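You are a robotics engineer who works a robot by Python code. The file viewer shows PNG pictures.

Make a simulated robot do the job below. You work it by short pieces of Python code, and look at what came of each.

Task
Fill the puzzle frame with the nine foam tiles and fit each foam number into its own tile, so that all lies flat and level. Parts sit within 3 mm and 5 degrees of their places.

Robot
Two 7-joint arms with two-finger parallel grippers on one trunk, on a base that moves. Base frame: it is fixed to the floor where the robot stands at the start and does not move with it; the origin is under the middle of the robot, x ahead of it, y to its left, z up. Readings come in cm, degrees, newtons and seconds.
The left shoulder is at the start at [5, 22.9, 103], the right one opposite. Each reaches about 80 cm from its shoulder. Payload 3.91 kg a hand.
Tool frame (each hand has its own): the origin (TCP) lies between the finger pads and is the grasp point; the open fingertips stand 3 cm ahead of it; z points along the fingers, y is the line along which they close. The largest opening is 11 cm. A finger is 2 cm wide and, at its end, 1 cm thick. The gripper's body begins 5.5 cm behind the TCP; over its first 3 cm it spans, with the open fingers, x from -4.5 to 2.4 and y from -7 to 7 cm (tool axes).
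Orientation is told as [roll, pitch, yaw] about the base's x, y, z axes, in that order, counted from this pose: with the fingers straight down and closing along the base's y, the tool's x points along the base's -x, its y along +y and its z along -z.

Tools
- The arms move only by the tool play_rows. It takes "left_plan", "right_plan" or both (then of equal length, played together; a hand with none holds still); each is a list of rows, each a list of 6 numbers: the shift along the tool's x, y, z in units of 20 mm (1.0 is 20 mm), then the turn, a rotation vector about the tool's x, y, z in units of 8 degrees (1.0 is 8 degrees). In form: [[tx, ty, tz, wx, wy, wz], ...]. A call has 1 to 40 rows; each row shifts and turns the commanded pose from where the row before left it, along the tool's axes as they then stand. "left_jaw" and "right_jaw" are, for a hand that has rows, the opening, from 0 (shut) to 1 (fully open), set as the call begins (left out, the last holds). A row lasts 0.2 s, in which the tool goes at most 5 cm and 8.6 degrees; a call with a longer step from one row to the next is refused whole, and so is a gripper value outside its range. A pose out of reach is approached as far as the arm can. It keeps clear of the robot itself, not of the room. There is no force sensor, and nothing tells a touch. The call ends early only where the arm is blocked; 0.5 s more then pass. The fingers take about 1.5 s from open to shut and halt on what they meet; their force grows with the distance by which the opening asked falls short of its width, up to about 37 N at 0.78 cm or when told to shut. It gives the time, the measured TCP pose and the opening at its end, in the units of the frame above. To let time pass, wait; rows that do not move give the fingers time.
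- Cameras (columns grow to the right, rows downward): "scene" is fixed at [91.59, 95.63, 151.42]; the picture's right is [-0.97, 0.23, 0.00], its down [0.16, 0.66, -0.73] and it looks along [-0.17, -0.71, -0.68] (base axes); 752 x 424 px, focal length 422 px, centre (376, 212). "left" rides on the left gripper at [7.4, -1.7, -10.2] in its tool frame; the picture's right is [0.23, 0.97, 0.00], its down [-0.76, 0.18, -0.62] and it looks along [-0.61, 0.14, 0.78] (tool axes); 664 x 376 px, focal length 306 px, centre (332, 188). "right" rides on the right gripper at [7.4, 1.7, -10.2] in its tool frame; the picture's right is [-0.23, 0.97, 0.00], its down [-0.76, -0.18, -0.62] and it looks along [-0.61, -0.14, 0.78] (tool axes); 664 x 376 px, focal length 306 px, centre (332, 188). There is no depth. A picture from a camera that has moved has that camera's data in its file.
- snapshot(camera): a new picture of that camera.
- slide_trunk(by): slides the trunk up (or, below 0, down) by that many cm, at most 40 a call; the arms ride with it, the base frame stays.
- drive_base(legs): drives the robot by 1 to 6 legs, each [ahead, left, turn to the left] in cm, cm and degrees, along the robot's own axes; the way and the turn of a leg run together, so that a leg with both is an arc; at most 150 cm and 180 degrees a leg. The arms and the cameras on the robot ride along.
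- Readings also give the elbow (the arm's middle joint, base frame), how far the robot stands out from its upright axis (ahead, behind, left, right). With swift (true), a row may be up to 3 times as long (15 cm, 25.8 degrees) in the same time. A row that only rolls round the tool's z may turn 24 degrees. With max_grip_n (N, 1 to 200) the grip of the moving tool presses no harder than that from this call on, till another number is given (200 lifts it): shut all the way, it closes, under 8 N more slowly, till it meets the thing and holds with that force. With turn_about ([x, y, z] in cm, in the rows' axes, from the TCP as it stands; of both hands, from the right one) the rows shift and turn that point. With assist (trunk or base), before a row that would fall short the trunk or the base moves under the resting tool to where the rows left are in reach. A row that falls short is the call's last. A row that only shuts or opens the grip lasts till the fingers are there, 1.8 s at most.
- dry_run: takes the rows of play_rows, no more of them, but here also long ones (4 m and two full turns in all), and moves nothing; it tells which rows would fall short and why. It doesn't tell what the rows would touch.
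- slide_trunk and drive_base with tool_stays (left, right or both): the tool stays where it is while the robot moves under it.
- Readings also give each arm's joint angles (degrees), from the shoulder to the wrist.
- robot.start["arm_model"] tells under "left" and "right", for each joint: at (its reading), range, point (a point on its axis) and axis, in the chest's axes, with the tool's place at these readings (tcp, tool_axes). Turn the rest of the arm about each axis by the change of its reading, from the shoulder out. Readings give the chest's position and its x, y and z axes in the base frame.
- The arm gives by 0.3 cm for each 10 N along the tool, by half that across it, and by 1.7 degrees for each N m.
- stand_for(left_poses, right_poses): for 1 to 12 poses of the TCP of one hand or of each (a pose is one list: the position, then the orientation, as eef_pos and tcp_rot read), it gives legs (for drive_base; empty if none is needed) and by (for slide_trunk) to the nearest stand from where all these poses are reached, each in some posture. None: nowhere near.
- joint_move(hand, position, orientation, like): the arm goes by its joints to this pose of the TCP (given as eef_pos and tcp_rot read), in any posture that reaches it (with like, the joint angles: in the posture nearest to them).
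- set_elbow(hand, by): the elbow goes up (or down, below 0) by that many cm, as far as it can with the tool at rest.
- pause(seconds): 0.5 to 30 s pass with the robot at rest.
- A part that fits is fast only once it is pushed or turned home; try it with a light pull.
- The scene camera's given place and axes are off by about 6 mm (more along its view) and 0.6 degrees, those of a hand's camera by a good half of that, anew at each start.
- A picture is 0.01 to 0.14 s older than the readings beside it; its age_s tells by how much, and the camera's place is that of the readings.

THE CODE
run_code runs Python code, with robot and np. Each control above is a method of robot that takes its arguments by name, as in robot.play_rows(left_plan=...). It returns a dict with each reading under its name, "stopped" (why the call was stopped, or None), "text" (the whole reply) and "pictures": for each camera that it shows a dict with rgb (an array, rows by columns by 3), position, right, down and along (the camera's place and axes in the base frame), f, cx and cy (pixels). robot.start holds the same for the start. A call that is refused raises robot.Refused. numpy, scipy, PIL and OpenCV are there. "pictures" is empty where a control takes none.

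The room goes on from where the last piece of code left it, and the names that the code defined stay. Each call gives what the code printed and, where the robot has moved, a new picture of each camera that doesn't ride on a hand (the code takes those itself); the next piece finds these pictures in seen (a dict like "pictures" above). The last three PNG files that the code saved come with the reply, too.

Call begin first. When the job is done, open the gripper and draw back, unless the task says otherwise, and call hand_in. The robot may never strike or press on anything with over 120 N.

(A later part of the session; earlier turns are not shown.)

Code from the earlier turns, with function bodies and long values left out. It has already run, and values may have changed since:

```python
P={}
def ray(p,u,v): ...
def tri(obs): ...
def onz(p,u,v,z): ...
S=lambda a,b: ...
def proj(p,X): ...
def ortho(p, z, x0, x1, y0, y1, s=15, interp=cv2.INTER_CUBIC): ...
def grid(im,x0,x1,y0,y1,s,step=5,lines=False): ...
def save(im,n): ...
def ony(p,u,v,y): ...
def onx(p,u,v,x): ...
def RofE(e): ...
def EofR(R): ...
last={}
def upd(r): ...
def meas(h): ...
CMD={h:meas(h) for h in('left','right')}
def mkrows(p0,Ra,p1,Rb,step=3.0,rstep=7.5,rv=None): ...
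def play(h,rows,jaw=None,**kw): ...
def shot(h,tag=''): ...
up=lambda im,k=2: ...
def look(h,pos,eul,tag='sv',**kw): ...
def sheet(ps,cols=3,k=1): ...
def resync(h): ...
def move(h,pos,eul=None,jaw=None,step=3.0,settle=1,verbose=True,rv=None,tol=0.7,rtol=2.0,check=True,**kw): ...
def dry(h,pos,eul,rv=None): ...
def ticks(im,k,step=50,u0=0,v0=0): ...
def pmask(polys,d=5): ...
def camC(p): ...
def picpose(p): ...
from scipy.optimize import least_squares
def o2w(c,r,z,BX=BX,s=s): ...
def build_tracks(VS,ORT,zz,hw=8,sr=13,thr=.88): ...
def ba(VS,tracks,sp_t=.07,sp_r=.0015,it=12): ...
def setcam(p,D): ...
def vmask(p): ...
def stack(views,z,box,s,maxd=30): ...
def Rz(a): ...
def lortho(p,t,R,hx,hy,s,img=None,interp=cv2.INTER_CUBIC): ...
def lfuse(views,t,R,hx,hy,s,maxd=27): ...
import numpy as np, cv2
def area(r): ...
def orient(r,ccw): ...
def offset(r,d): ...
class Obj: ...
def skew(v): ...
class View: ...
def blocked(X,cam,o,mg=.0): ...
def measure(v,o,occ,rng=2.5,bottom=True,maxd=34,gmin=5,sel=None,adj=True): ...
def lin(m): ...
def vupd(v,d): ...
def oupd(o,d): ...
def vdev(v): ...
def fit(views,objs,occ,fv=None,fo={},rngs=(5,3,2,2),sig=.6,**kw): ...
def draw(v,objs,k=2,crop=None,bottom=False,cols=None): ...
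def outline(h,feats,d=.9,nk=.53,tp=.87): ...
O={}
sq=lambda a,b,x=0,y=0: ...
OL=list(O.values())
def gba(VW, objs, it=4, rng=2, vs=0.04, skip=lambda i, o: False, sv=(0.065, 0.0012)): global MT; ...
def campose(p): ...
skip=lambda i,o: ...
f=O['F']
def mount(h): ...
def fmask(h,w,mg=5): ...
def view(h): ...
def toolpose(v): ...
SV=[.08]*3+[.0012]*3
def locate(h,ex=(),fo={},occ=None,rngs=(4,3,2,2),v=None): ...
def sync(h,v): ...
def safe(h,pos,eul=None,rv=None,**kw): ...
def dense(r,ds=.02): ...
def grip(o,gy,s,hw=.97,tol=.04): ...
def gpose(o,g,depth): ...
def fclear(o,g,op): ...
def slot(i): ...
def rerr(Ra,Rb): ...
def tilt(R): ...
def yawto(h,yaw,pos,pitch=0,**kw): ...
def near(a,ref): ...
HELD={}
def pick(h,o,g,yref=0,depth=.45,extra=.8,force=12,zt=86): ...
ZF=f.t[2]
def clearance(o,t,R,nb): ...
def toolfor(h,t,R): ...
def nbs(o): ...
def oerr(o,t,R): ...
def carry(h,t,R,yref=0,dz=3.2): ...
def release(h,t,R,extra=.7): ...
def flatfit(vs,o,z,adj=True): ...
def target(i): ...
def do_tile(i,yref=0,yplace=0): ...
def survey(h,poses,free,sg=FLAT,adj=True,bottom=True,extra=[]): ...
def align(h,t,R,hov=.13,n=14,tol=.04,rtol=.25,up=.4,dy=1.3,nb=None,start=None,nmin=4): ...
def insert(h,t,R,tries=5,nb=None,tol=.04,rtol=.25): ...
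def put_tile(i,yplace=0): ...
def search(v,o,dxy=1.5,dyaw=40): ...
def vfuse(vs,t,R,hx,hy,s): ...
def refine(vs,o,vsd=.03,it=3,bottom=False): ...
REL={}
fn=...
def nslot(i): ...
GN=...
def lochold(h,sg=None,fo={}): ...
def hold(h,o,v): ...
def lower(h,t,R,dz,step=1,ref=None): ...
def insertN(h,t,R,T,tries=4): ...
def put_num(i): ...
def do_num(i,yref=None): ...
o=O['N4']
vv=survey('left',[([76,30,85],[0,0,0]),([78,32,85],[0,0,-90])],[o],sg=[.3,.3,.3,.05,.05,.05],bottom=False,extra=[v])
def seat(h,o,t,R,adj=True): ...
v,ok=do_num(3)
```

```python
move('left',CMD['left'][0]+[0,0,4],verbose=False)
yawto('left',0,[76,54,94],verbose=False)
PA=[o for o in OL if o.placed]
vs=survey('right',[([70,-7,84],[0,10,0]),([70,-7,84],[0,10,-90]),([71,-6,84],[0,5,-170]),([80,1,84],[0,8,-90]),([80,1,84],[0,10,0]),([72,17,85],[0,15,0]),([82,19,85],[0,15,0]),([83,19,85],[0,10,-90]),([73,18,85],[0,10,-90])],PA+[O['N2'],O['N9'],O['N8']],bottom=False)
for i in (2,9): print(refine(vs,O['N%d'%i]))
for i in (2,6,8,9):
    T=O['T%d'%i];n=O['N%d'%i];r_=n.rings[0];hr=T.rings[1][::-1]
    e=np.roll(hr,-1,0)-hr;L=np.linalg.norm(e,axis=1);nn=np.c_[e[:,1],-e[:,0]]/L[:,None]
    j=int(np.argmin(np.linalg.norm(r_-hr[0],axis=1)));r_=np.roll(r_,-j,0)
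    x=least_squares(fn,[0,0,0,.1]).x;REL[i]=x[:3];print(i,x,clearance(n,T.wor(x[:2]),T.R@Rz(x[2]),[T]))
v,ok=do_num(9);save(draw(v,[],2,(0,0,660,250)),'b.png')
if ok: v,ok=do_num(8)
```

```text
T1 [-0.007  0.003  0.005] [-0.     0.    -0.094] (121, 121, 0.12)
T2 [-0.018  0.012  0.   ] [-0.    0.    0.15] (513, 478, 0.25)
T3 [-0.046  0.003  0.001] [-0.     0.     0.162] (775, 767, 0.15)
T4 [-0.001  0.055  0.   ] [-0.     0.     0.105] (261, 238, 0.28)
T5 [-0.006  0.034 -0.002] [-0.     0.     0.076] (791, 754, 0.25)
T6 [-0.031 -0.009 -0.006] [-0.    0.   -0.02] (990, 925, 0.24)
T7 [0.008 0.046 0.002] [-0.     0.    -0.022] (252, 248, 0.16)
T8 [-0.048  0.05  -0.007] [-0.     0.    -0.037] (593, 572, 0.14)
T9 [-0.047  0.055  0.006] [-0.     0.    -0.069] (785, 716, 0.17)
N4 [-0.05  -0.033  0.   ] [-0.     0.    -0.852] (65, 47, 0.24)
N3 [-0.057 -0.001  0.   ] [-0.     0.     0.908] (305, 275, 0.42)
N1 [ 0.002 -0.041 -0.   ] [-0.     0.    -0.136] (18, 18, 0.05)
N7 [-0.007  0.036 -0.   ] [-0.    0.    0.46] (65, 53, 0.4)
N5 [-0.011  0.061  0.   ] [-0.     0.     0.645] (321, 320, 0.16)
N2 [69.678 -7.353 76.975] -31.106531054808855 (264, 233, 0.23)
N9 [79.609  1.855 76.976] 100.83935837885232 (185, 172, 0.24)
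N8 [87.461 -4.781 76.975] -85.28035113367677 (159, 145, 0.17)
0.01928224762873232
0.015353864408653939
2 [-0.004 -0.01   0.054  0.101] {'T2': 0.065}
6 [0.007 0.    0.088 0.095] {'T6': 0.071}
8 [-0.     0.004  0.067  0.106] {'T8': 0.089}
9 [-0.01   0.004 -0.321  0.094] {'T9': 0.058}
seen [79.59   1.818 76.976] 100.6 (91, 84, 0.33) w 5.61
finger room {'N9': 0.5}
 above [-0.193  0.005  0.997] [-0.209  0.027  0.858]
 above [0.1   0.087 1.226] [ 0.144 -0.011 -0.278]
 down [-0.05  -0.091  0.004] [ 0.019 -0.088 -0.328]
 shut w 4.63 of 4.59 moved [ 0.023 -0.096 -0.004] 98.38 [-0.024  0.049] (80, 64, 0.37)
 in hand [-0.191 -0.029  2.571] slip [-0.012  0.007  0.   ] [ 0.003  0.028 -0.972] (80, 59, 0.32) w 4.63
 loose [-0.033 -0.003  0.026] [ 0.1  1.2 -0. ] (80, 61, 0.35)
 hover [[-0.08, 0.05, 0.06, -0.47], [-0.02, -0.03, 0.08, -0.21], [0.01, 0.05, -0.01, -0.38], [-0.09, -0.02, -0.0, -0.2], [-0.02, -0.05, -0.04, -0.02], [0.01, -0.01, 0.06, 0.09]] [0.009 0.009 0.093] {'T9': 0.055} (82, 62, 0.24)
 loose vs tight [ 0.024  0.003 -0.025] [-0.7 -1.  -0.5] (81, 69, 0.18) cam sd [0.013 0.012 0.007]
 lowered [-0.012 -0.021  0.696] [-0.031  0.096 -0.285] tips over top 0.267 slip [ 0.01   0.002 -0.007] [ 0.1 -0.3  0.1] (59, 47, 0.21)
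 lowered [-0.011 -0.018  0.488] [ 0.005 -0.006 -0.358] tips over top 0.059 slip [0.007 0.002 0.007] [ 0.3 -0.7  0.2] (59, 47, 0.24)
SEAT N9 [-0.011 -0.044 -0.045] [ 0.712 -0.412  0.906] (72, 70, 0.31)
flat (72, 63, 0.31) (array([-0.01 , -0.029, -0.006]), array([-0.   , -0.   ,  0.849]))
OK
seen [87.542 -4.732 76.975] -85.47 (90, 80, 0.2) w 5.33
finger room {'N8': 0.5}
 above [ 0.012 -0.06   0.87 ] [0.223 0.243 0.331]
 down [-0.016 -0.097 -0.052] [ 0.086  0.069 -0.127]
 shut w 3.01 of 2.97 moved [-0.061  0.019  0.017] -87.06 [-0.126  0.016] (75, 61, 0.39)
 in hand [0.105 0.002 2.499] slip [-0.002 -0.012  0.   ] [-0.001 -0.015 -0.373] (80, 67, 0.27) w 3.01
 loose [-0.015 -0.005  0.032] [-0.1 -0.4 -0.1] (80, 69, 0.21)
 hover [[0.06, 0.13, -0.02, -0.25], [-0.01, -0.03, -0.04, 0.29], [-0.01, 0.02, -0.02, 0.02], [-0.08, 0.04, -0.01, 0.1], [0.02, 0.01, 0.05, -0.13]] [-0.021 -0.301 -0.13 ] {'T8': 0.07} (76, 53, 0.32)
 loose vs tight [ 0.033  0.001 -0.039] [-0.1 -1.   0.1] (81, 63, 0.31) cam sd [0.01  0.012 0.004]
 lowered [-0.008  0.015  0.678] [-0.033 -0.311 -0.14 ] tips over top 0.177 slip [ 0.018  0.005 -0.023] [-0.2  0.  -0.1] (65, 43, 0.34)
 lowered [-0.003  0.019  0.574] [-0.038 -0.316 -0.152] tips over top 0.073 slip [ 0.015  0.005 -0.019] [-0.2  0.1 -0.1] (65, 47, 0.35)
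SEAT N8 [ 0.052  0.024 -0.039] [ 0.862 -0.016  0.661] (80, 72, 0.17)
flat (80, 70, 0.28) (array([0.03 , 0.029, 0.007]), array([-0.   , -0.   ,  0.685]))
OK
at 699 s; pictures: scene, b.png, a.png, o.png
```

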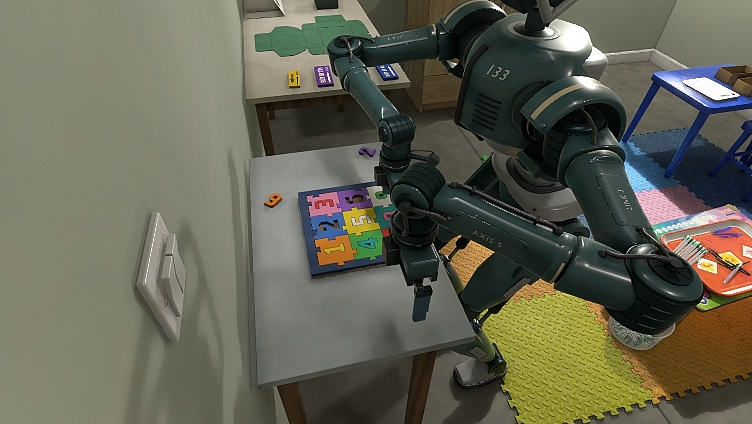

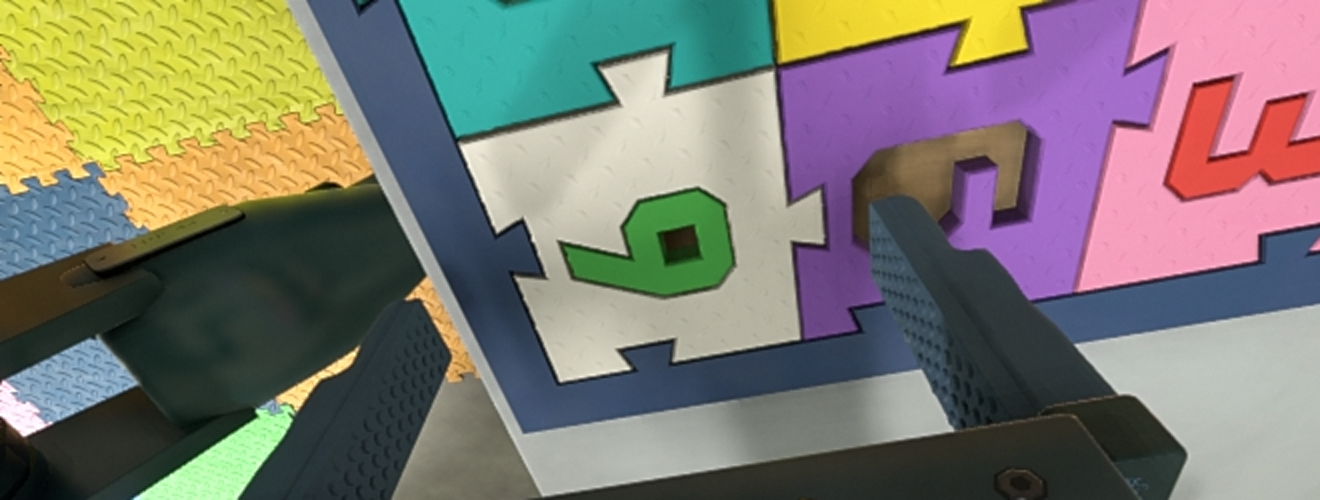

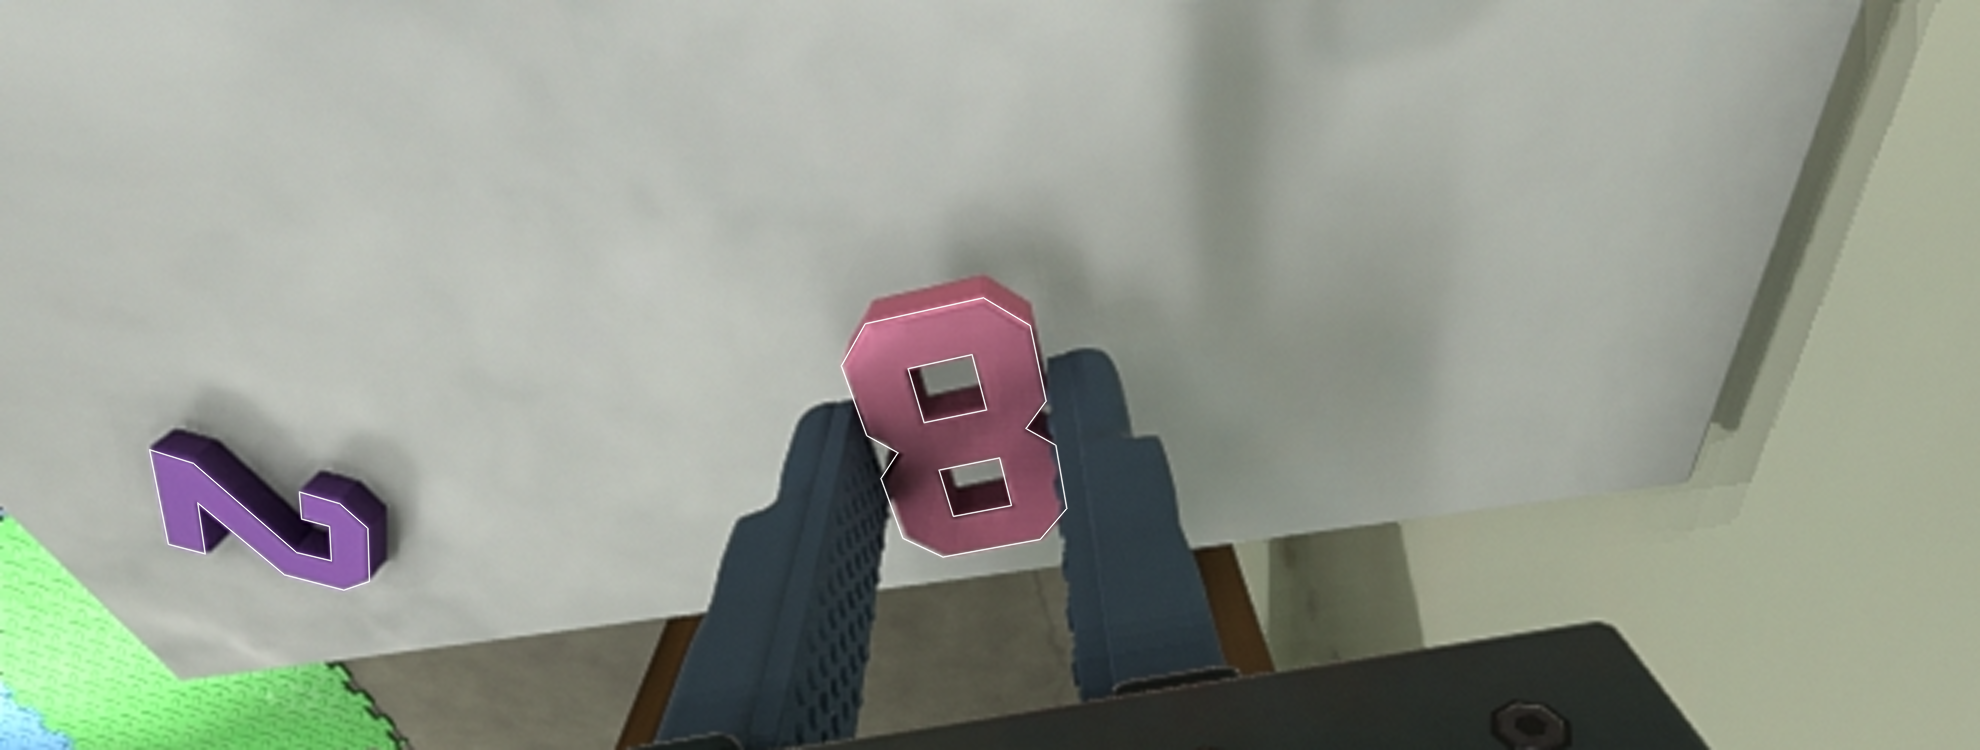

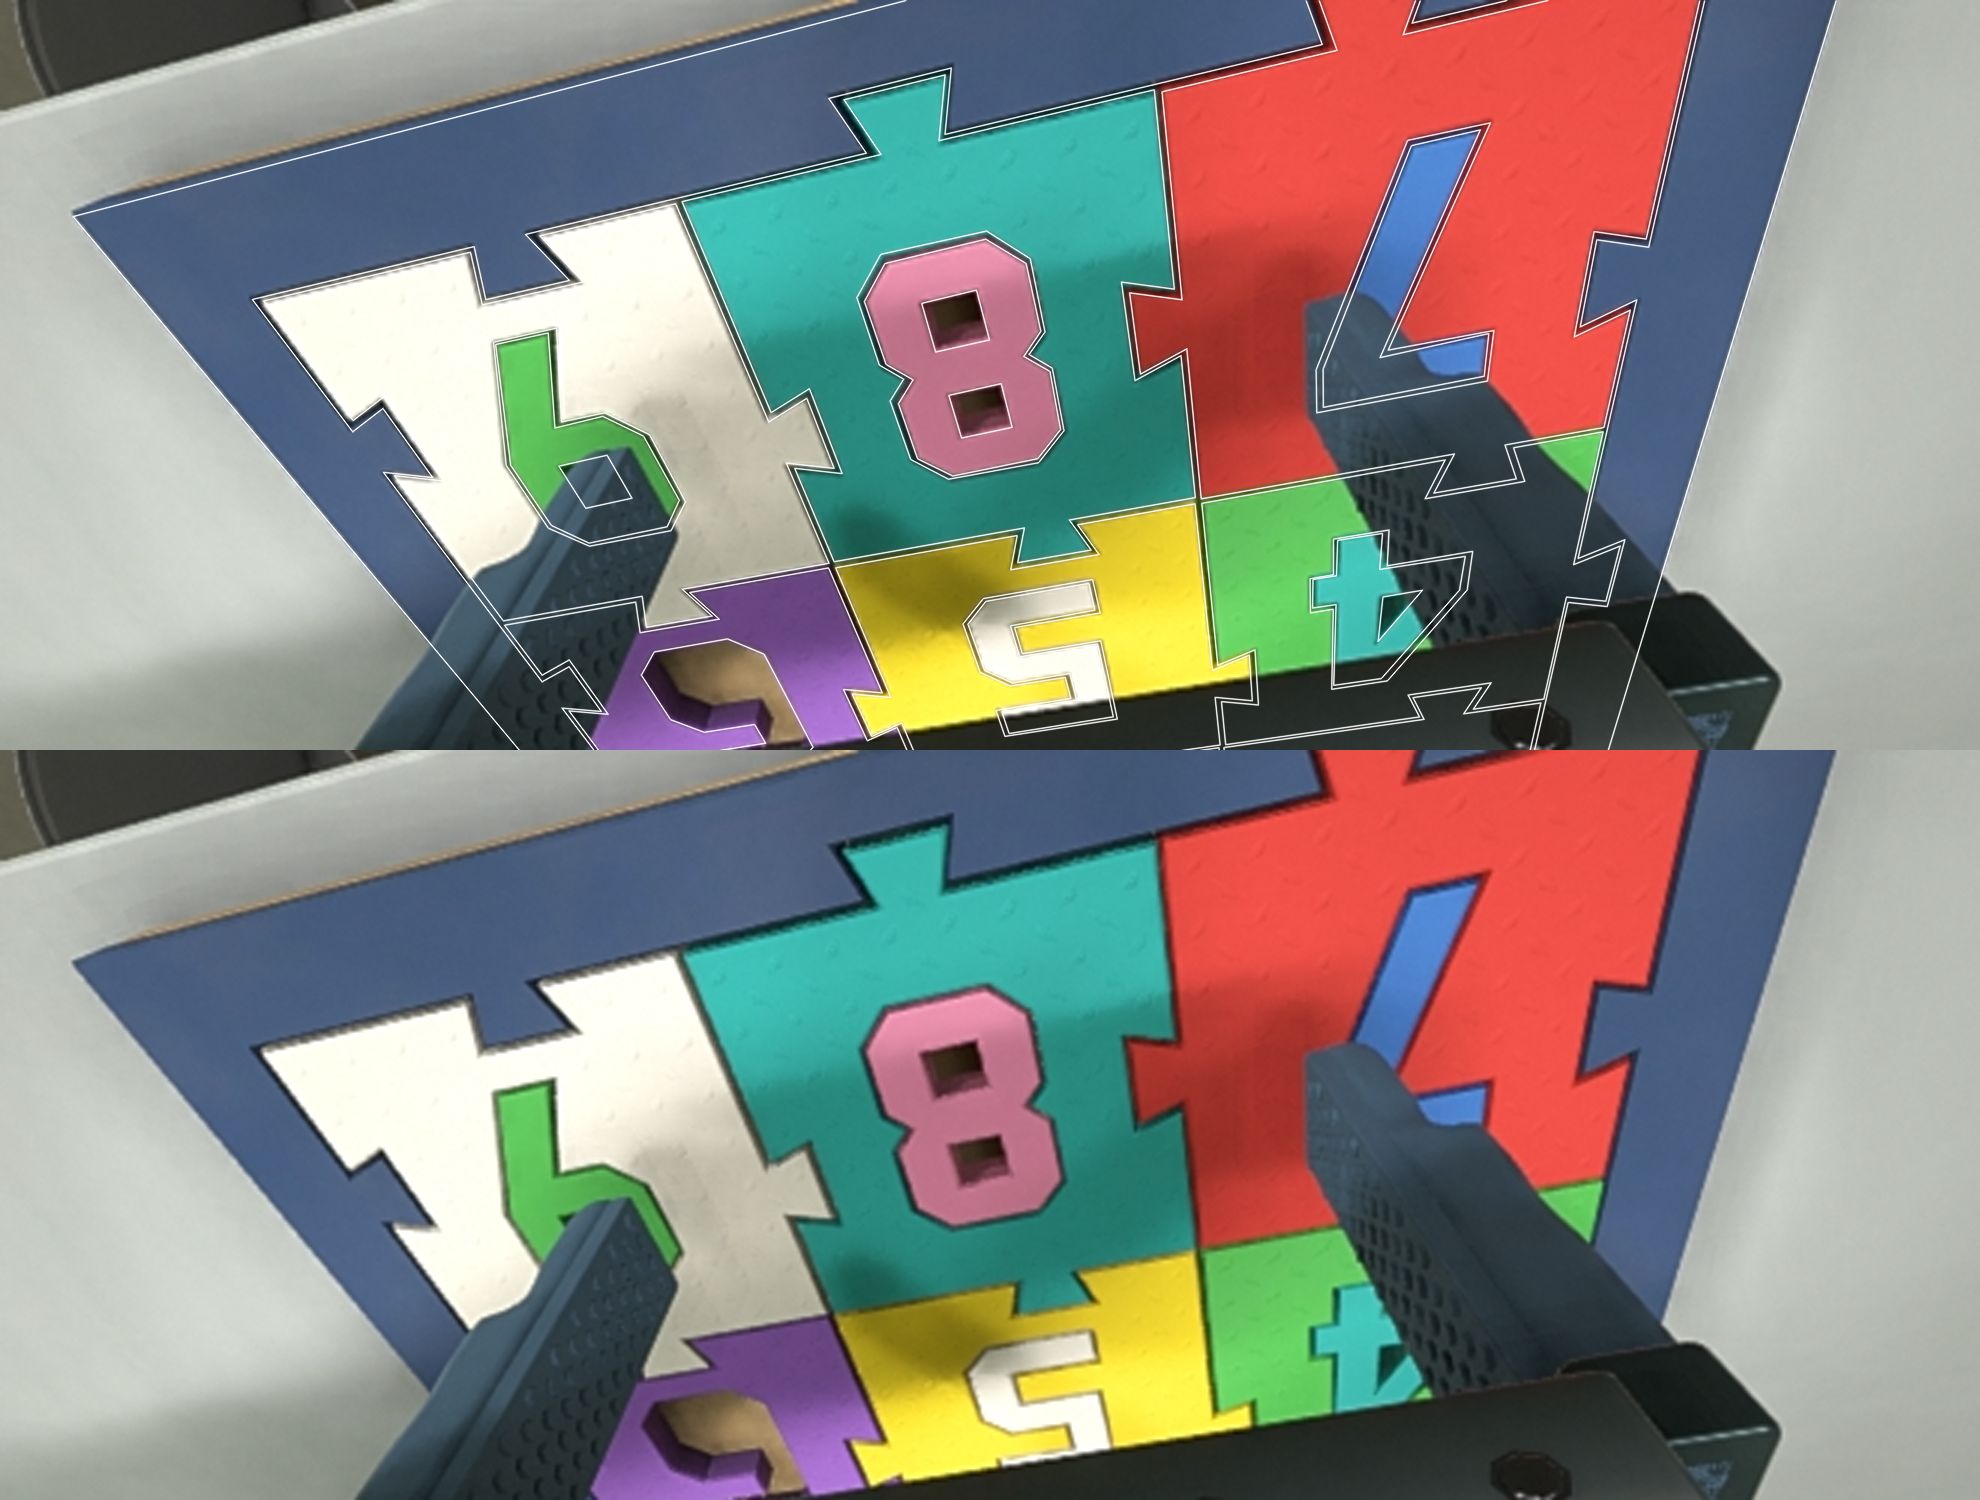

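```python
v,ok=do_num(2);save(draw(v,[],2,(0,0,660,250)),'b.png')
if ok:
    move('right',CMD['right'][0]+[0,0,3],verbose=False);yawto('right',0,[88,12,86],verbose=False)
    v,ok=do_num(6)
```

```text
seen [69.721 -7.288 76.975] -31.41 (105, 97, 0.3) w 5.61
finger room {'N2': 0.5}
 above [0.025 0.169 1.024] [ 0.028  0.303 -0.163]
 above [ 0.057 -0.107  1.245] [ 0.028  0.259 -0.173]
 above [ 0.037 -0.029  0.901] [-0.103 -0.221 -0.234]
 down [-0.132  0.117  0.026] [-0.042 -0.249  0.244]
 shut w 4.58 of 4.58 moved [-0.121  0.084 -0.006] -30.52 [ 0.027 -0.103] (91, 75, 0.28)
 in hand [ 0.022 -0.013  2.547] slip [0.006 0.008 0.   ] [-0.005  0.017 -0.104] (91, 71, 0.27) w 4.58
 loose [-0.005 -0.002 -0.009] [-0.4  1.1  0. ] (90, 71, 0.28)
 hover [[-0.0, -0.11, -0.11, -0.8], [0.01, -0.01, 0.1, -0.26], [0.01, 0.0, 0.01, -0.16], [0.01, 0.01, 0.02, -0.04]] [ 0.149  0.135 -0.037] {'T2': 0.053} (70, 51, 0.39)
 loose vs tight [0.01  0.003 0.   ] [ 0.2 -1.9 -0.5] (71, 56, 0.28) cam sd [0.01  0.011 0.007]
 lowered [0.011 0.008 0.774] [ 0.105  0.098 -0.171] tips over top 0.321 slip [-0.001 -0.002  0.002] [-0.  -0.1  0. ] (64, 46, 0.37)
 lowered [0.015 0.004 0.547] [ 0.096  0.055 -0.228] tips over top 0.094 slip [ 0.01   0.002 -0.002] [-0.1 -0.4 -0.2] (64, 43, 0.45)
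SEAT N2 [ 0.016 -0.018 -0.056] [ 0.472 -0.418  0.944] (85, 81, 0.15)
flat (87, 77, 0.23) (array([ 0.03 ,  0.008, -0.   ]), array([-0.   , -0.   ,  0.965]))
OK
seen [98.312  8.776 76.975] 47.32 (105, 97, 0.24) w 6.65
finger room {'N6': 0.49}
 above [-0.025 -0.01   0.936] [-0.058  0.031  0.083]
 down [ 0.023 -0.074 -0.053] [-0.115 -0.048  0.099]
 shut w 4.49 of 4.51 moved [-0.004 -0.043 -0.001] 47.03 [-0.062 -0.036] (97, 65, 0.33)
 in hand [0.098 0.028 2.523] slip [-0.014  0.005  0.   ] [ 0.008  0.005 -0.347] (98, 73, 0.4) w 4.49
 loose [-0.051 -0.012  0.092] [ 0.6 -0.8  0.3] (98, 84, 0.35)
 hover [[-0.04, -0.05, -0.03, -0.68], [-0.01, 0.01, 0.01, -0.28], [-0.03, 0.13, -0.03, -0.01], [-0.04, 0.05, -0.03, -0.03], [0.01, 0.01, -0.02, 0.01]] [-0.012  0.071  0.006] {'T6': 0.064} (74, 64, 0.28)
 loose vs tight [ 0.024  0.007 -0.049] [0.7 0.4 0.3] (74, 64, 0.24) cam sd [0.011 0.012 0.005]
 lowered [0.007 0.009 0.735] [0.006 0.127 0.023] tips over top 0.257 slip [ 0.007 -0.001 -0.009] [-0.  -0.2 -0.1] (74, 65, 0.28)
 lowered [0.007 0.01  0.541] [-0.037  0.112  0.107] tips over top 0.063 slip [ 0.008 -0.005 -0.008] [-0.1 -0.2 -0.2] (74, 62, 0.29)
SEAT N6 [ 0.031 -0.041 -0.03 ] [1.087 0.016 0.136] (84, 76, 0.4)
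flat (87, 58, 0.43) (array([ 0.014, -0.017,  0.006]), array([-0.  ,  0.  ,  0.02]))
OK
at 752 s; pictures: scene, b.png, a.png, o.png
```

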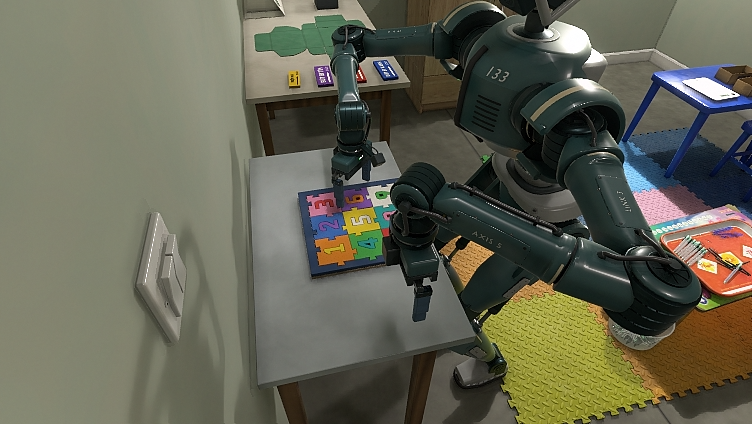

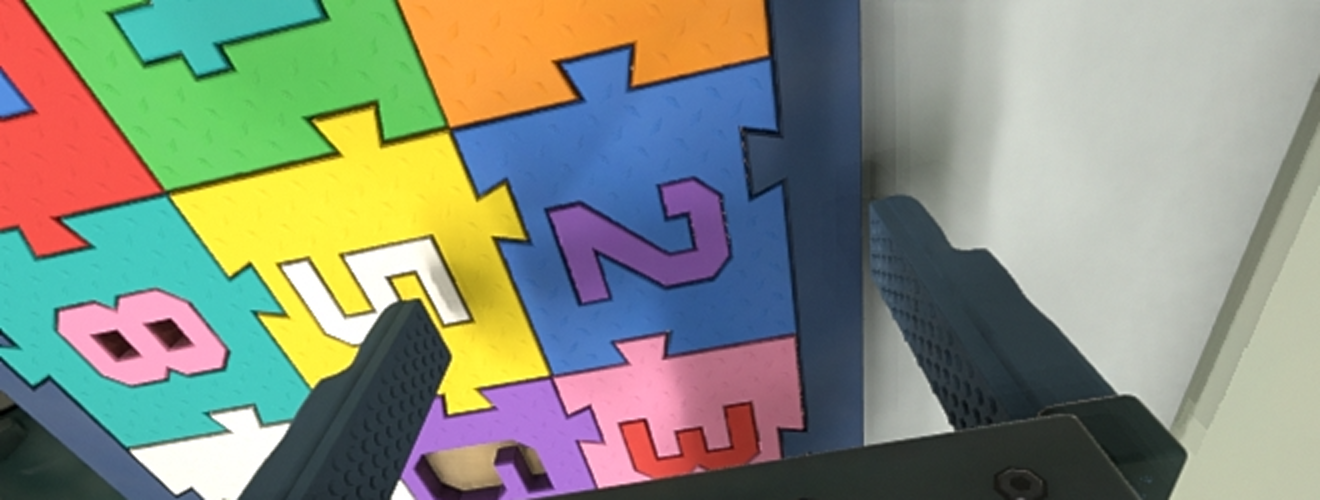

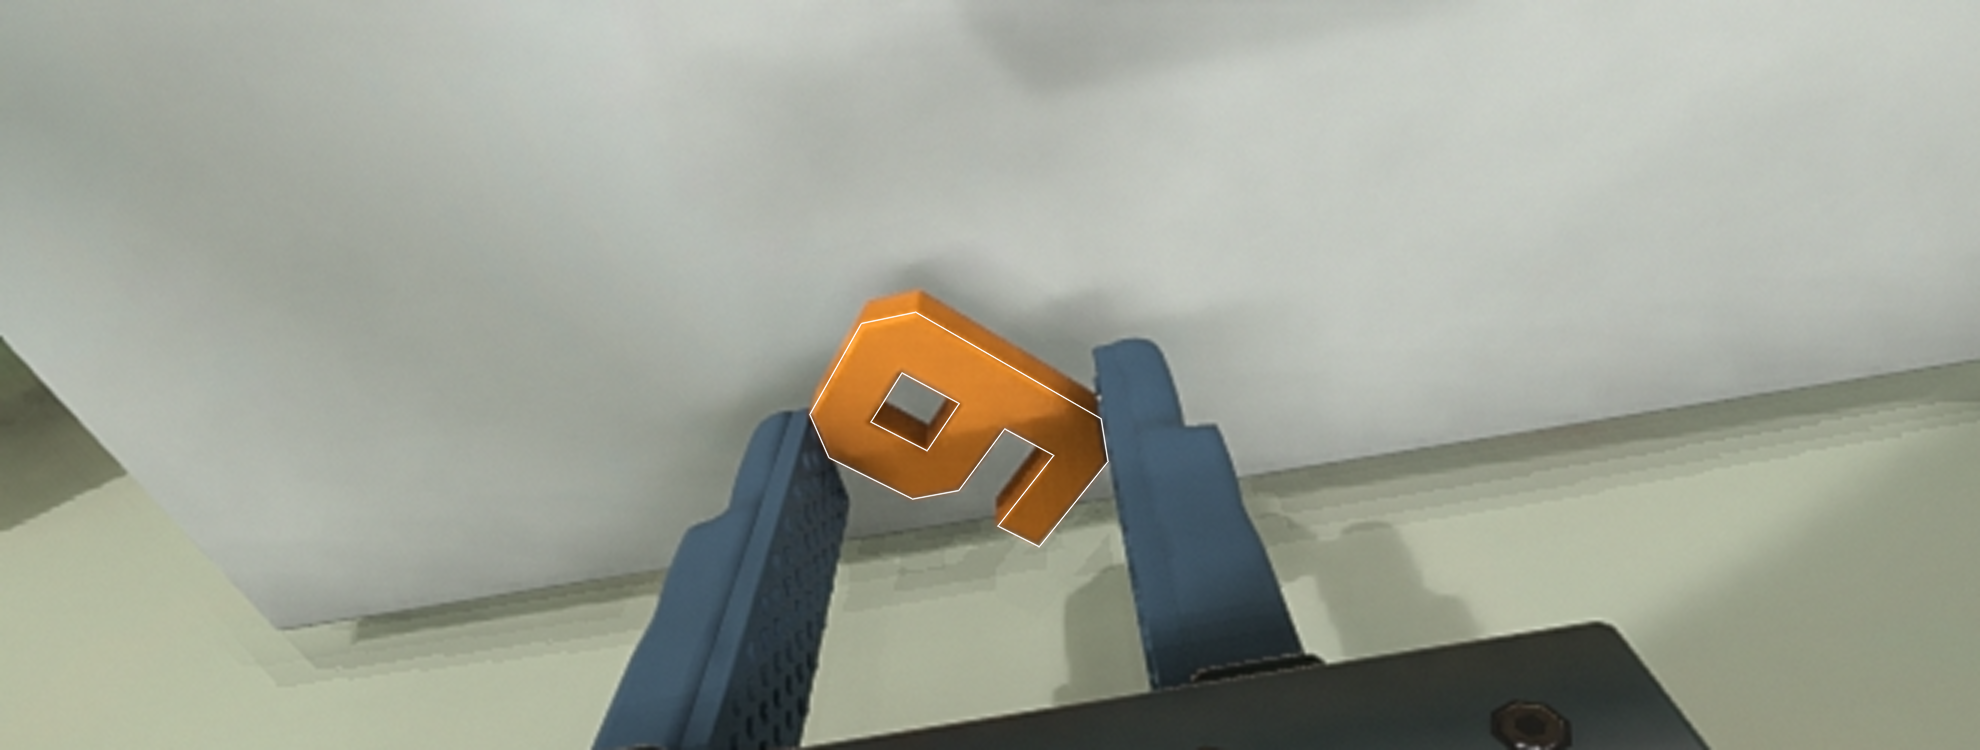

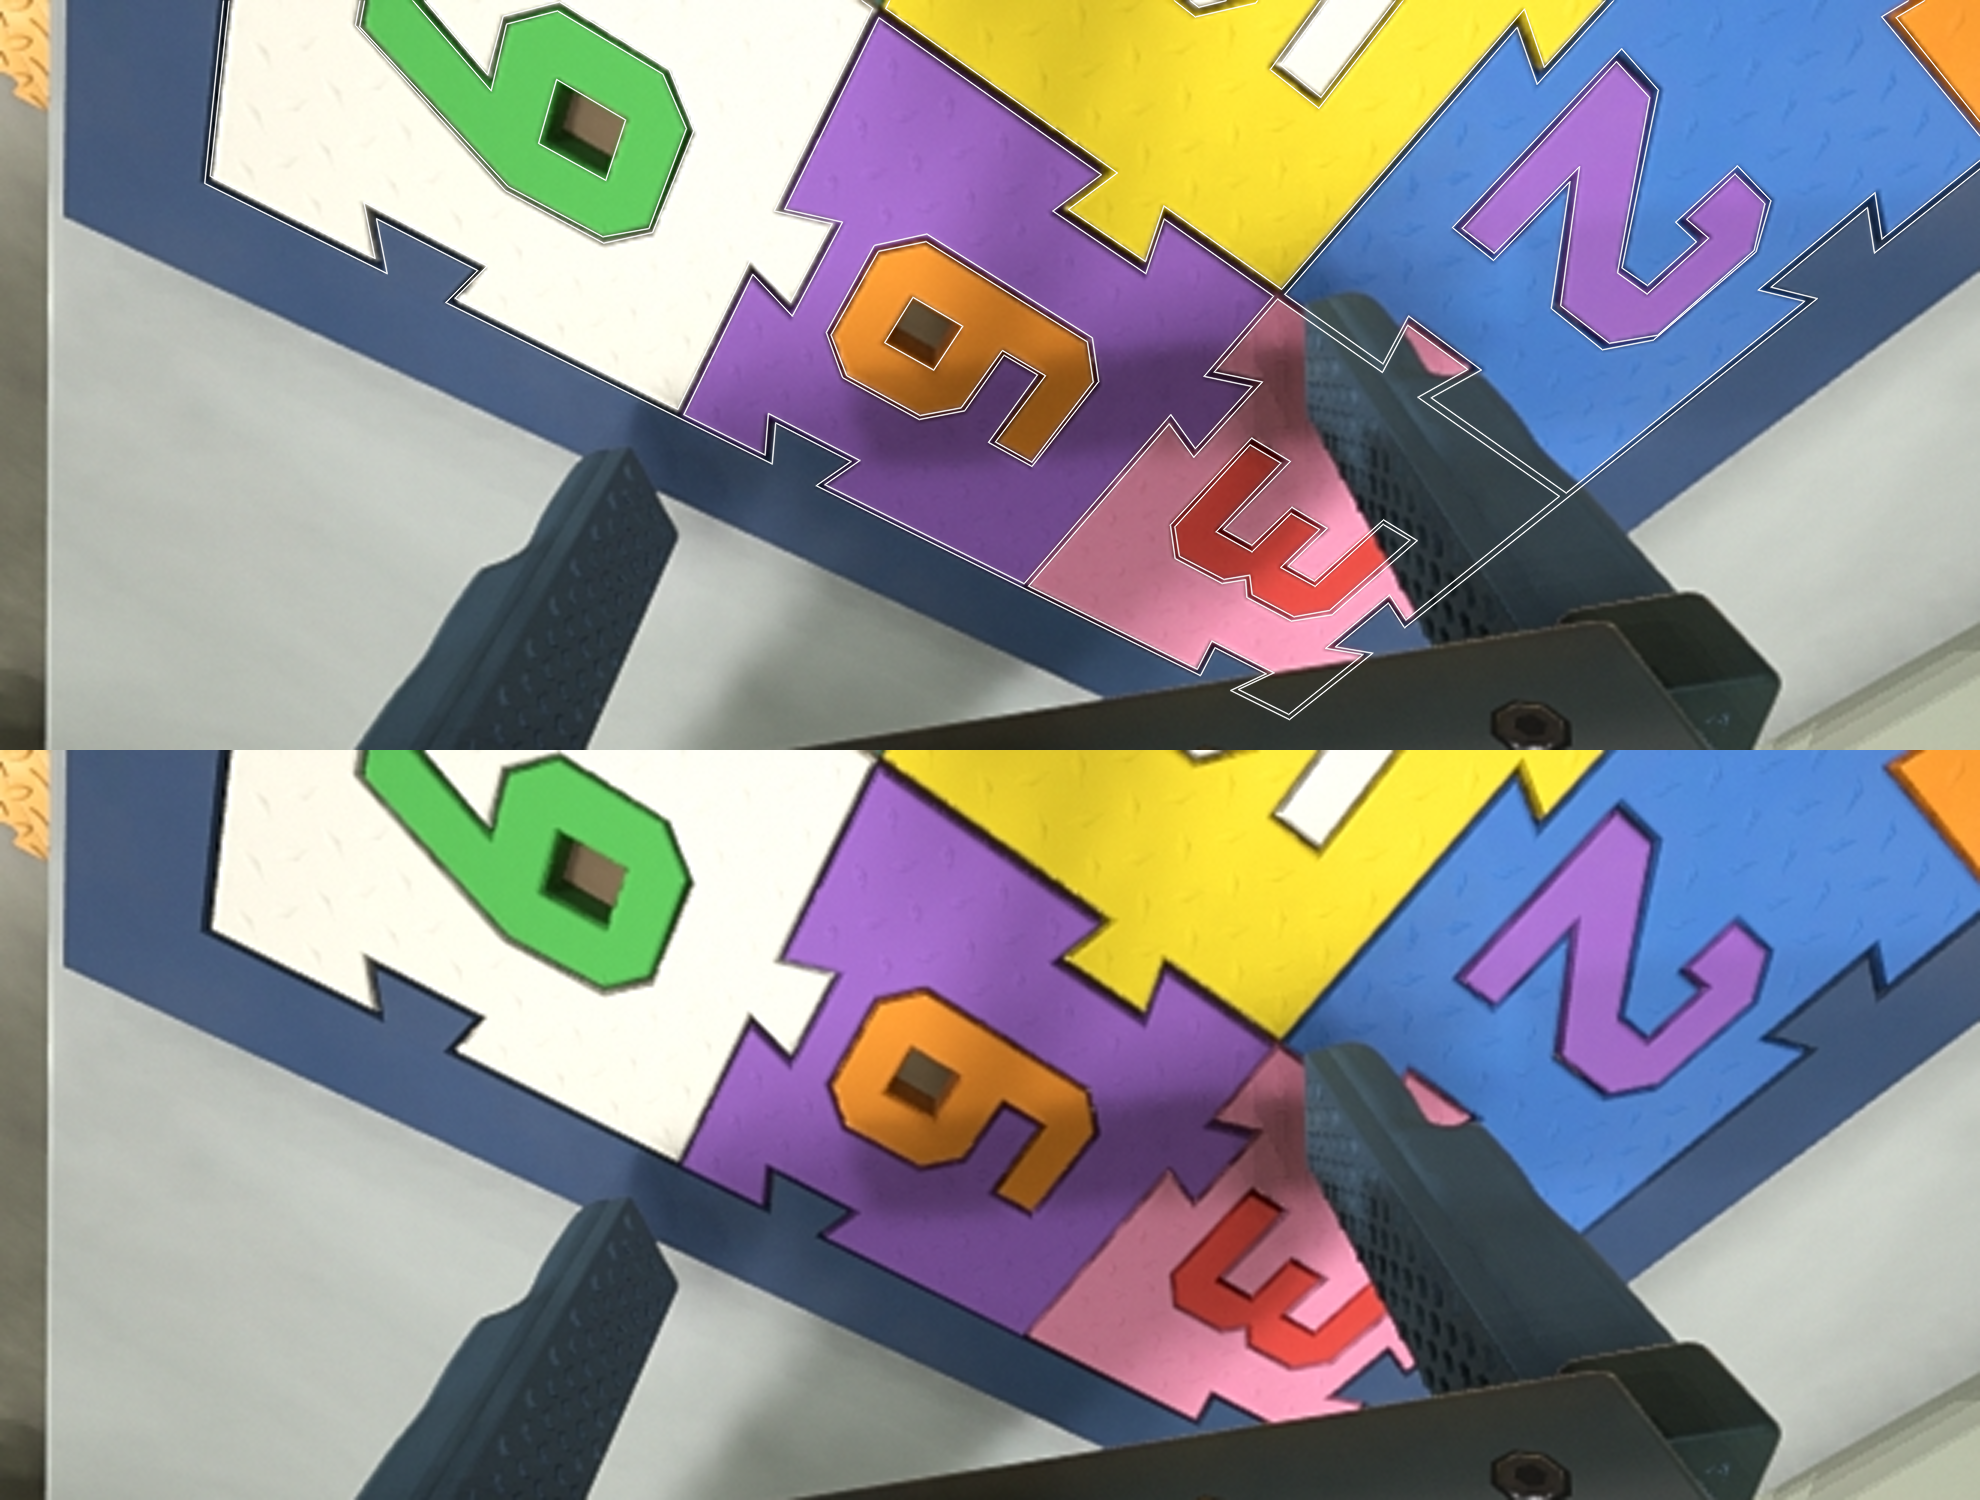

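```python
h='right'
move(h,CMD[h][0]+[0,0,1.5],verbose=False)
yawto(h,0,np.r_[O['T6'].t[:2],84],jaw=0,settle=6,verbose=False)
for i in (6,9,8,7,4,5,1,2,3):
    c=O['T%d'%i].t[:2]
    safe(h,np.r_[c,ZF+3+1.3],[0,0,0],verbose=False)
    move(h,np.r_[c,ZF+3+.5],step=.8,settle=2,verbose=False);v=locate(h);sync(h,v)
    move(h,np.r_[v.tool[0][:2],ZF+3-.22],step=.3,settle=2,verbose=False);v=locate(h);print(i,'touch height over rim',round(v.tool[0][2]-3-ZF,3),last['right_width'])
    move(h,CMD[h][0]+[0,0,1.6],step=.8,verbose=False)
move(h,CMD[h][0]+[0,0,3],jaw=1,settle=6,verbose=False)
PA=[O[k+str(i)] for k in 'TN' for i in range(1,10)]
import io,contextlib
with contextlib.redirect_stdout(io.StringIO()):
    vs=survey('right',[([84,15,85],[0,15,0]),([84,27,85],[0,15,0]),([77,28,85],[0,15,0]),([77,16,85],[0,15,0]),([71,17,85],[0,18,0]),([71,26,86],[0,18,0]),([77,24,85],[0,10,45]),([73,18,85],[0,10,-90]),([83,17,85],[0,10,-90]),([82,28,85],[0,10,-90]),([73,28,85],[0,10,-90]),([73,21,85],[0,8,-180]),([80,26,85],[0,8,-180]),([83,17,85],[0,8,-180])],PA,bottom=False)
yawto('right',0,[72,-12,95],verbose=False)
r=fit(vs,OL,OL,SV,{o:[.3,.3,.3,.05,.05,.05] for o in PA},rngs=(2,2),bottom=False)
for o in PA:
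    e,er=oerr(o,*slot(int(o.name[1])));print(o.name,'mm',(e*10).round(1),'deg',er.round(1),r['st'][o.name])
save(vfuse(vs,f.t,f.R,15,15,40),'o.png')
```

```text
6 touch height over rim 0.065 0.0
9 touch height over rim 0.059 0.0
8 touch height over rim 0.032 0.0
7 touch height over rim -0.015 0.0
4 touch height over rim -0.005 0.0
5 touch height over rim 0.038 0.0
1 touch height over rim 0.022 0.0
2 touch height over rim 0.042 0.0
3 touch height over rim 0.046 0.0
T1 mm [-0.1 -0.1  0. ] deg [ 0.   0.2 -0.1] (1454, 1440, 0.13)
T2 mm [ 0.1  0.  -0.1] deg [0.1 0.3 0.3] (1696, 1591, 0.21)
T3 mm [-0.3 -0.1 -0. ] deg [0.1 0.1 0. ] (1461, 1445, 0.14)
T4 mm [-0.1  0.3 -0. ] deg [ 0.2 -0.   0. ] (1893, 1799, 0.26)
T5 mm [0.  0.1 0.1] deg [-0.  -0.   0.1] (2709, 2565, 0.19)
T6 mm [ 0.  -0.6 -0.1] deg [ 0.   0.2 -0. ] (2058, 1958, 0.22)
T7 mm [0.1 0.2 0. ] deg [-0.3 -0.1  0.1] (1530, 1519, 0.15)
T8 mm [ 0.1  0.2 -0.1] deg [ 0.2 -0.2 -0. ] (1813, 1718, 0.17)
T9 mm [-0.  -0.1  0.1] deg [-0.  0.  0.] (1384, 1382, 0.12)
N1 mm [-0.1 -0.4  0. ] deg [-1.2  0.1 -0.1] (366, 357, 0.2)
N2 mm [ 0.4 -0.1 -0.1] deg [0.4 1.2 1.2] (575, 530, 0.21)
N3 mm [-0.4 -0.2 -0.2] deg [1.7 0.8 0.3] (469, 430, 0.25)
N4 mm [-0.6 -0.4 -0. ] deg [-1.3  0.4 -0.8] (579, 515, 0.28)
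N5 mm [-0.1  0.4 -0. ] deg [ 0.2 -0.   0.6] (1077, 1074, 0.13)
N6 mm [ 0.1 -0.5 -0.2] deg [ 1.8 -0.   0.4] (766, 721, 0.24)
N7 mm [ 0.  0. -0.] deg [-2.1 -0.3 -0. ] (396, 356, 0.32)
N8 mm [ 0.1  0.5 -0. ] deg [ 0.2 -0.2  0.7] (602, 594, 0.18)
N9 mm [-0.3 -0.1 -0.2] deg [ 1.4 -0.1  0.9] (302, 268, 0.28)
at 823 s; pictures: scene, o.png
```

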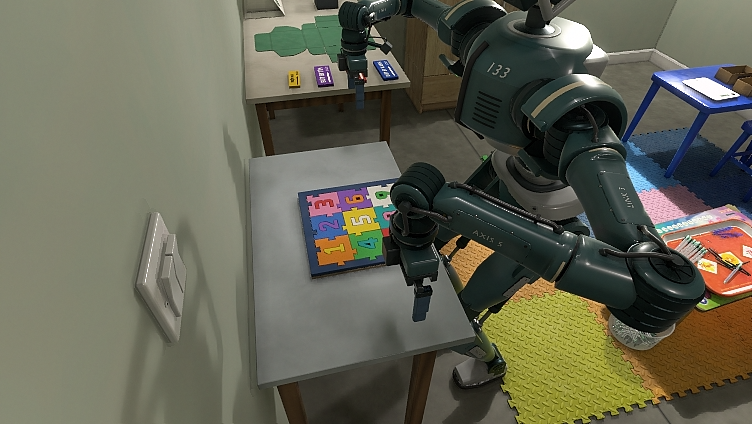

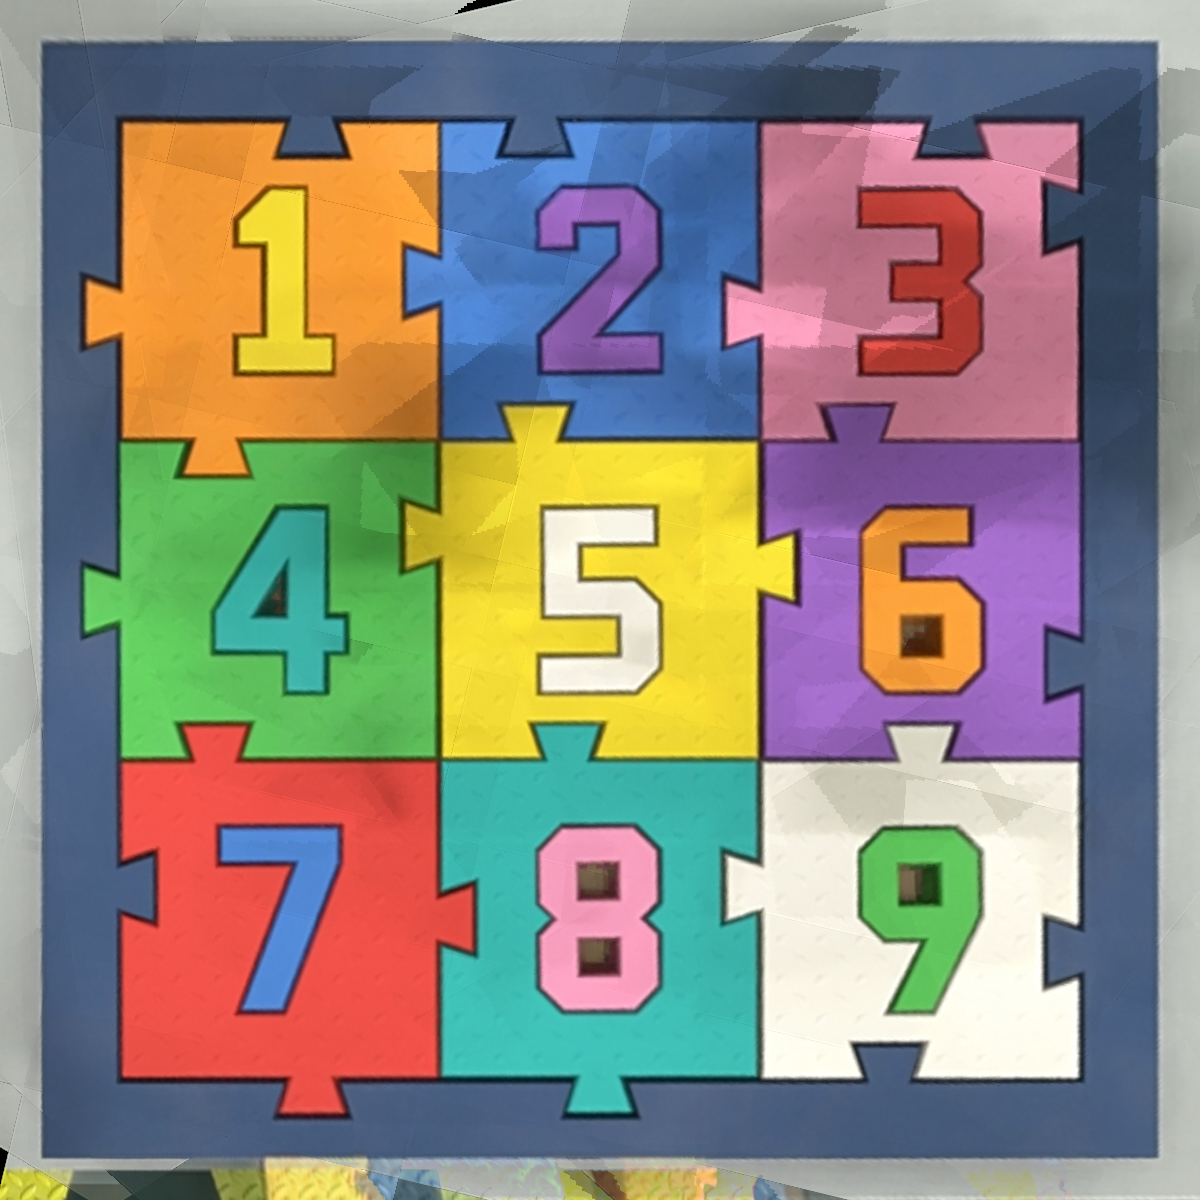

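```python
safe('left',[68,56,98],[0,0,0],jaw=1)
safe('right',[68,-15,98],[0,0,0],jaw=1)
r=upd(robot.drive_base(legs=[[-10,0,0]]));upd(robot.pause(seconds=2))
print(last['left_eef_pos'],last['left_width'],last['right_eef_pos'],last['right_width'])
sc=shot('scene');save(np.hstack([up(P['scene']['rgb'][120:400,230:490],3),up(sc['rgb'][120:400,230:490],3)]),'o.png')
```

```text
left at [67.99 56.14 97.92] [0.0, -0.1, -0.2] err [-0.01  0.14 -0.08] [-0.  -0.1 -0.2] w 11.0 t 824.1
right at [ 67.71 -14.81  97.98] [0.0, -0.2, -0.3] err [-0.29  0.19 -0.02] [-0.  -0.2 -0.3] w 10.99 t 825.1
[57.6, 56.11, 97.86] 11.0 [57.34, -14.93, 98.03] 10.99
at 828 s; pictures: scene, o.png
```

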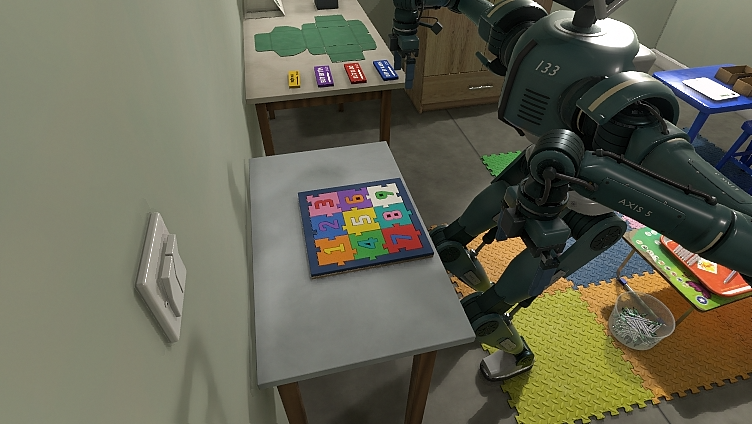

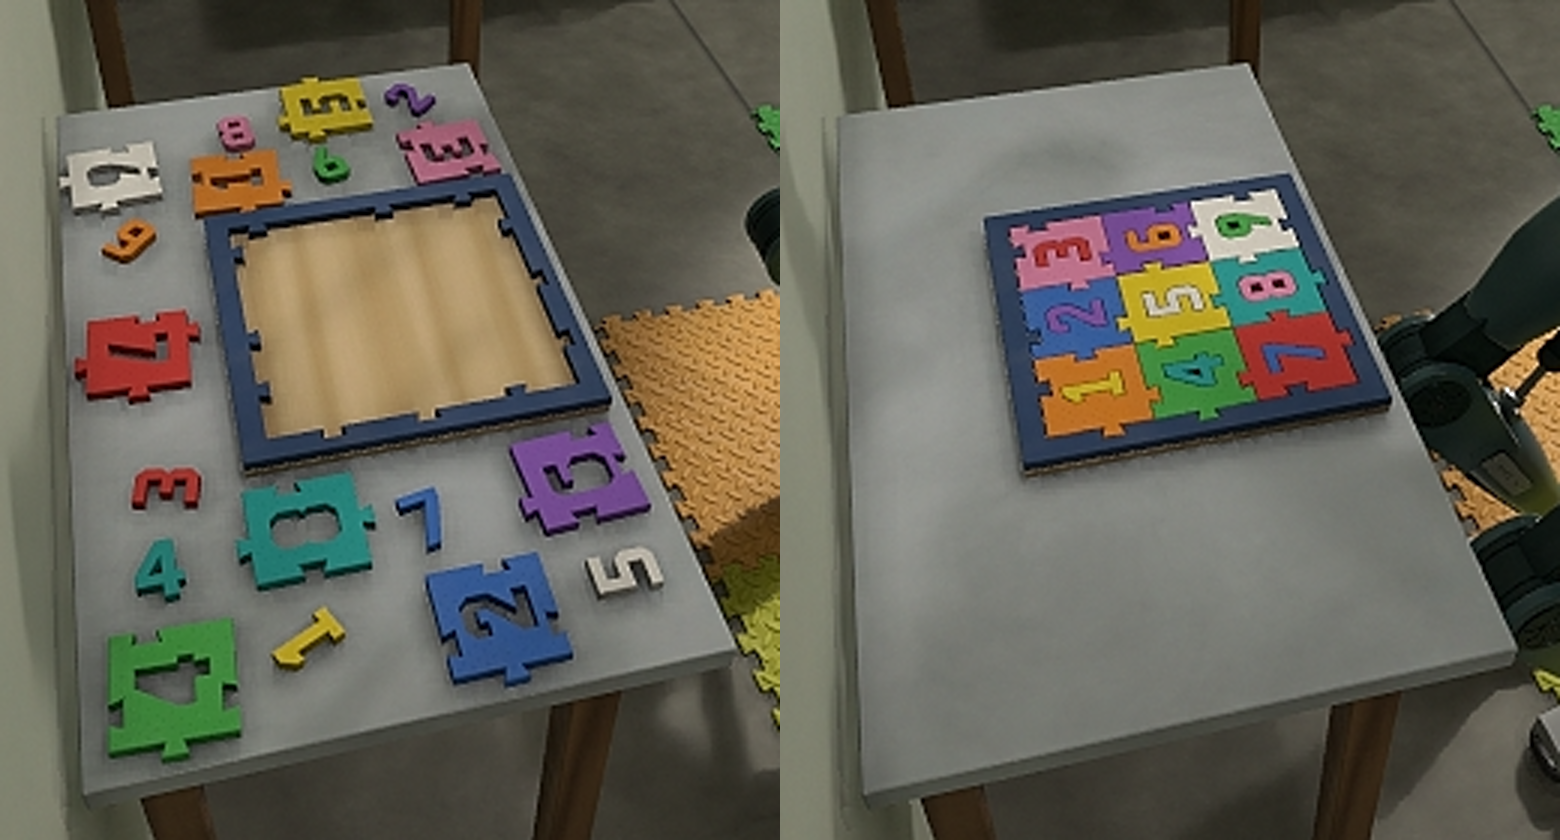

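Request:
hand_in()

```text
Handed in.
```

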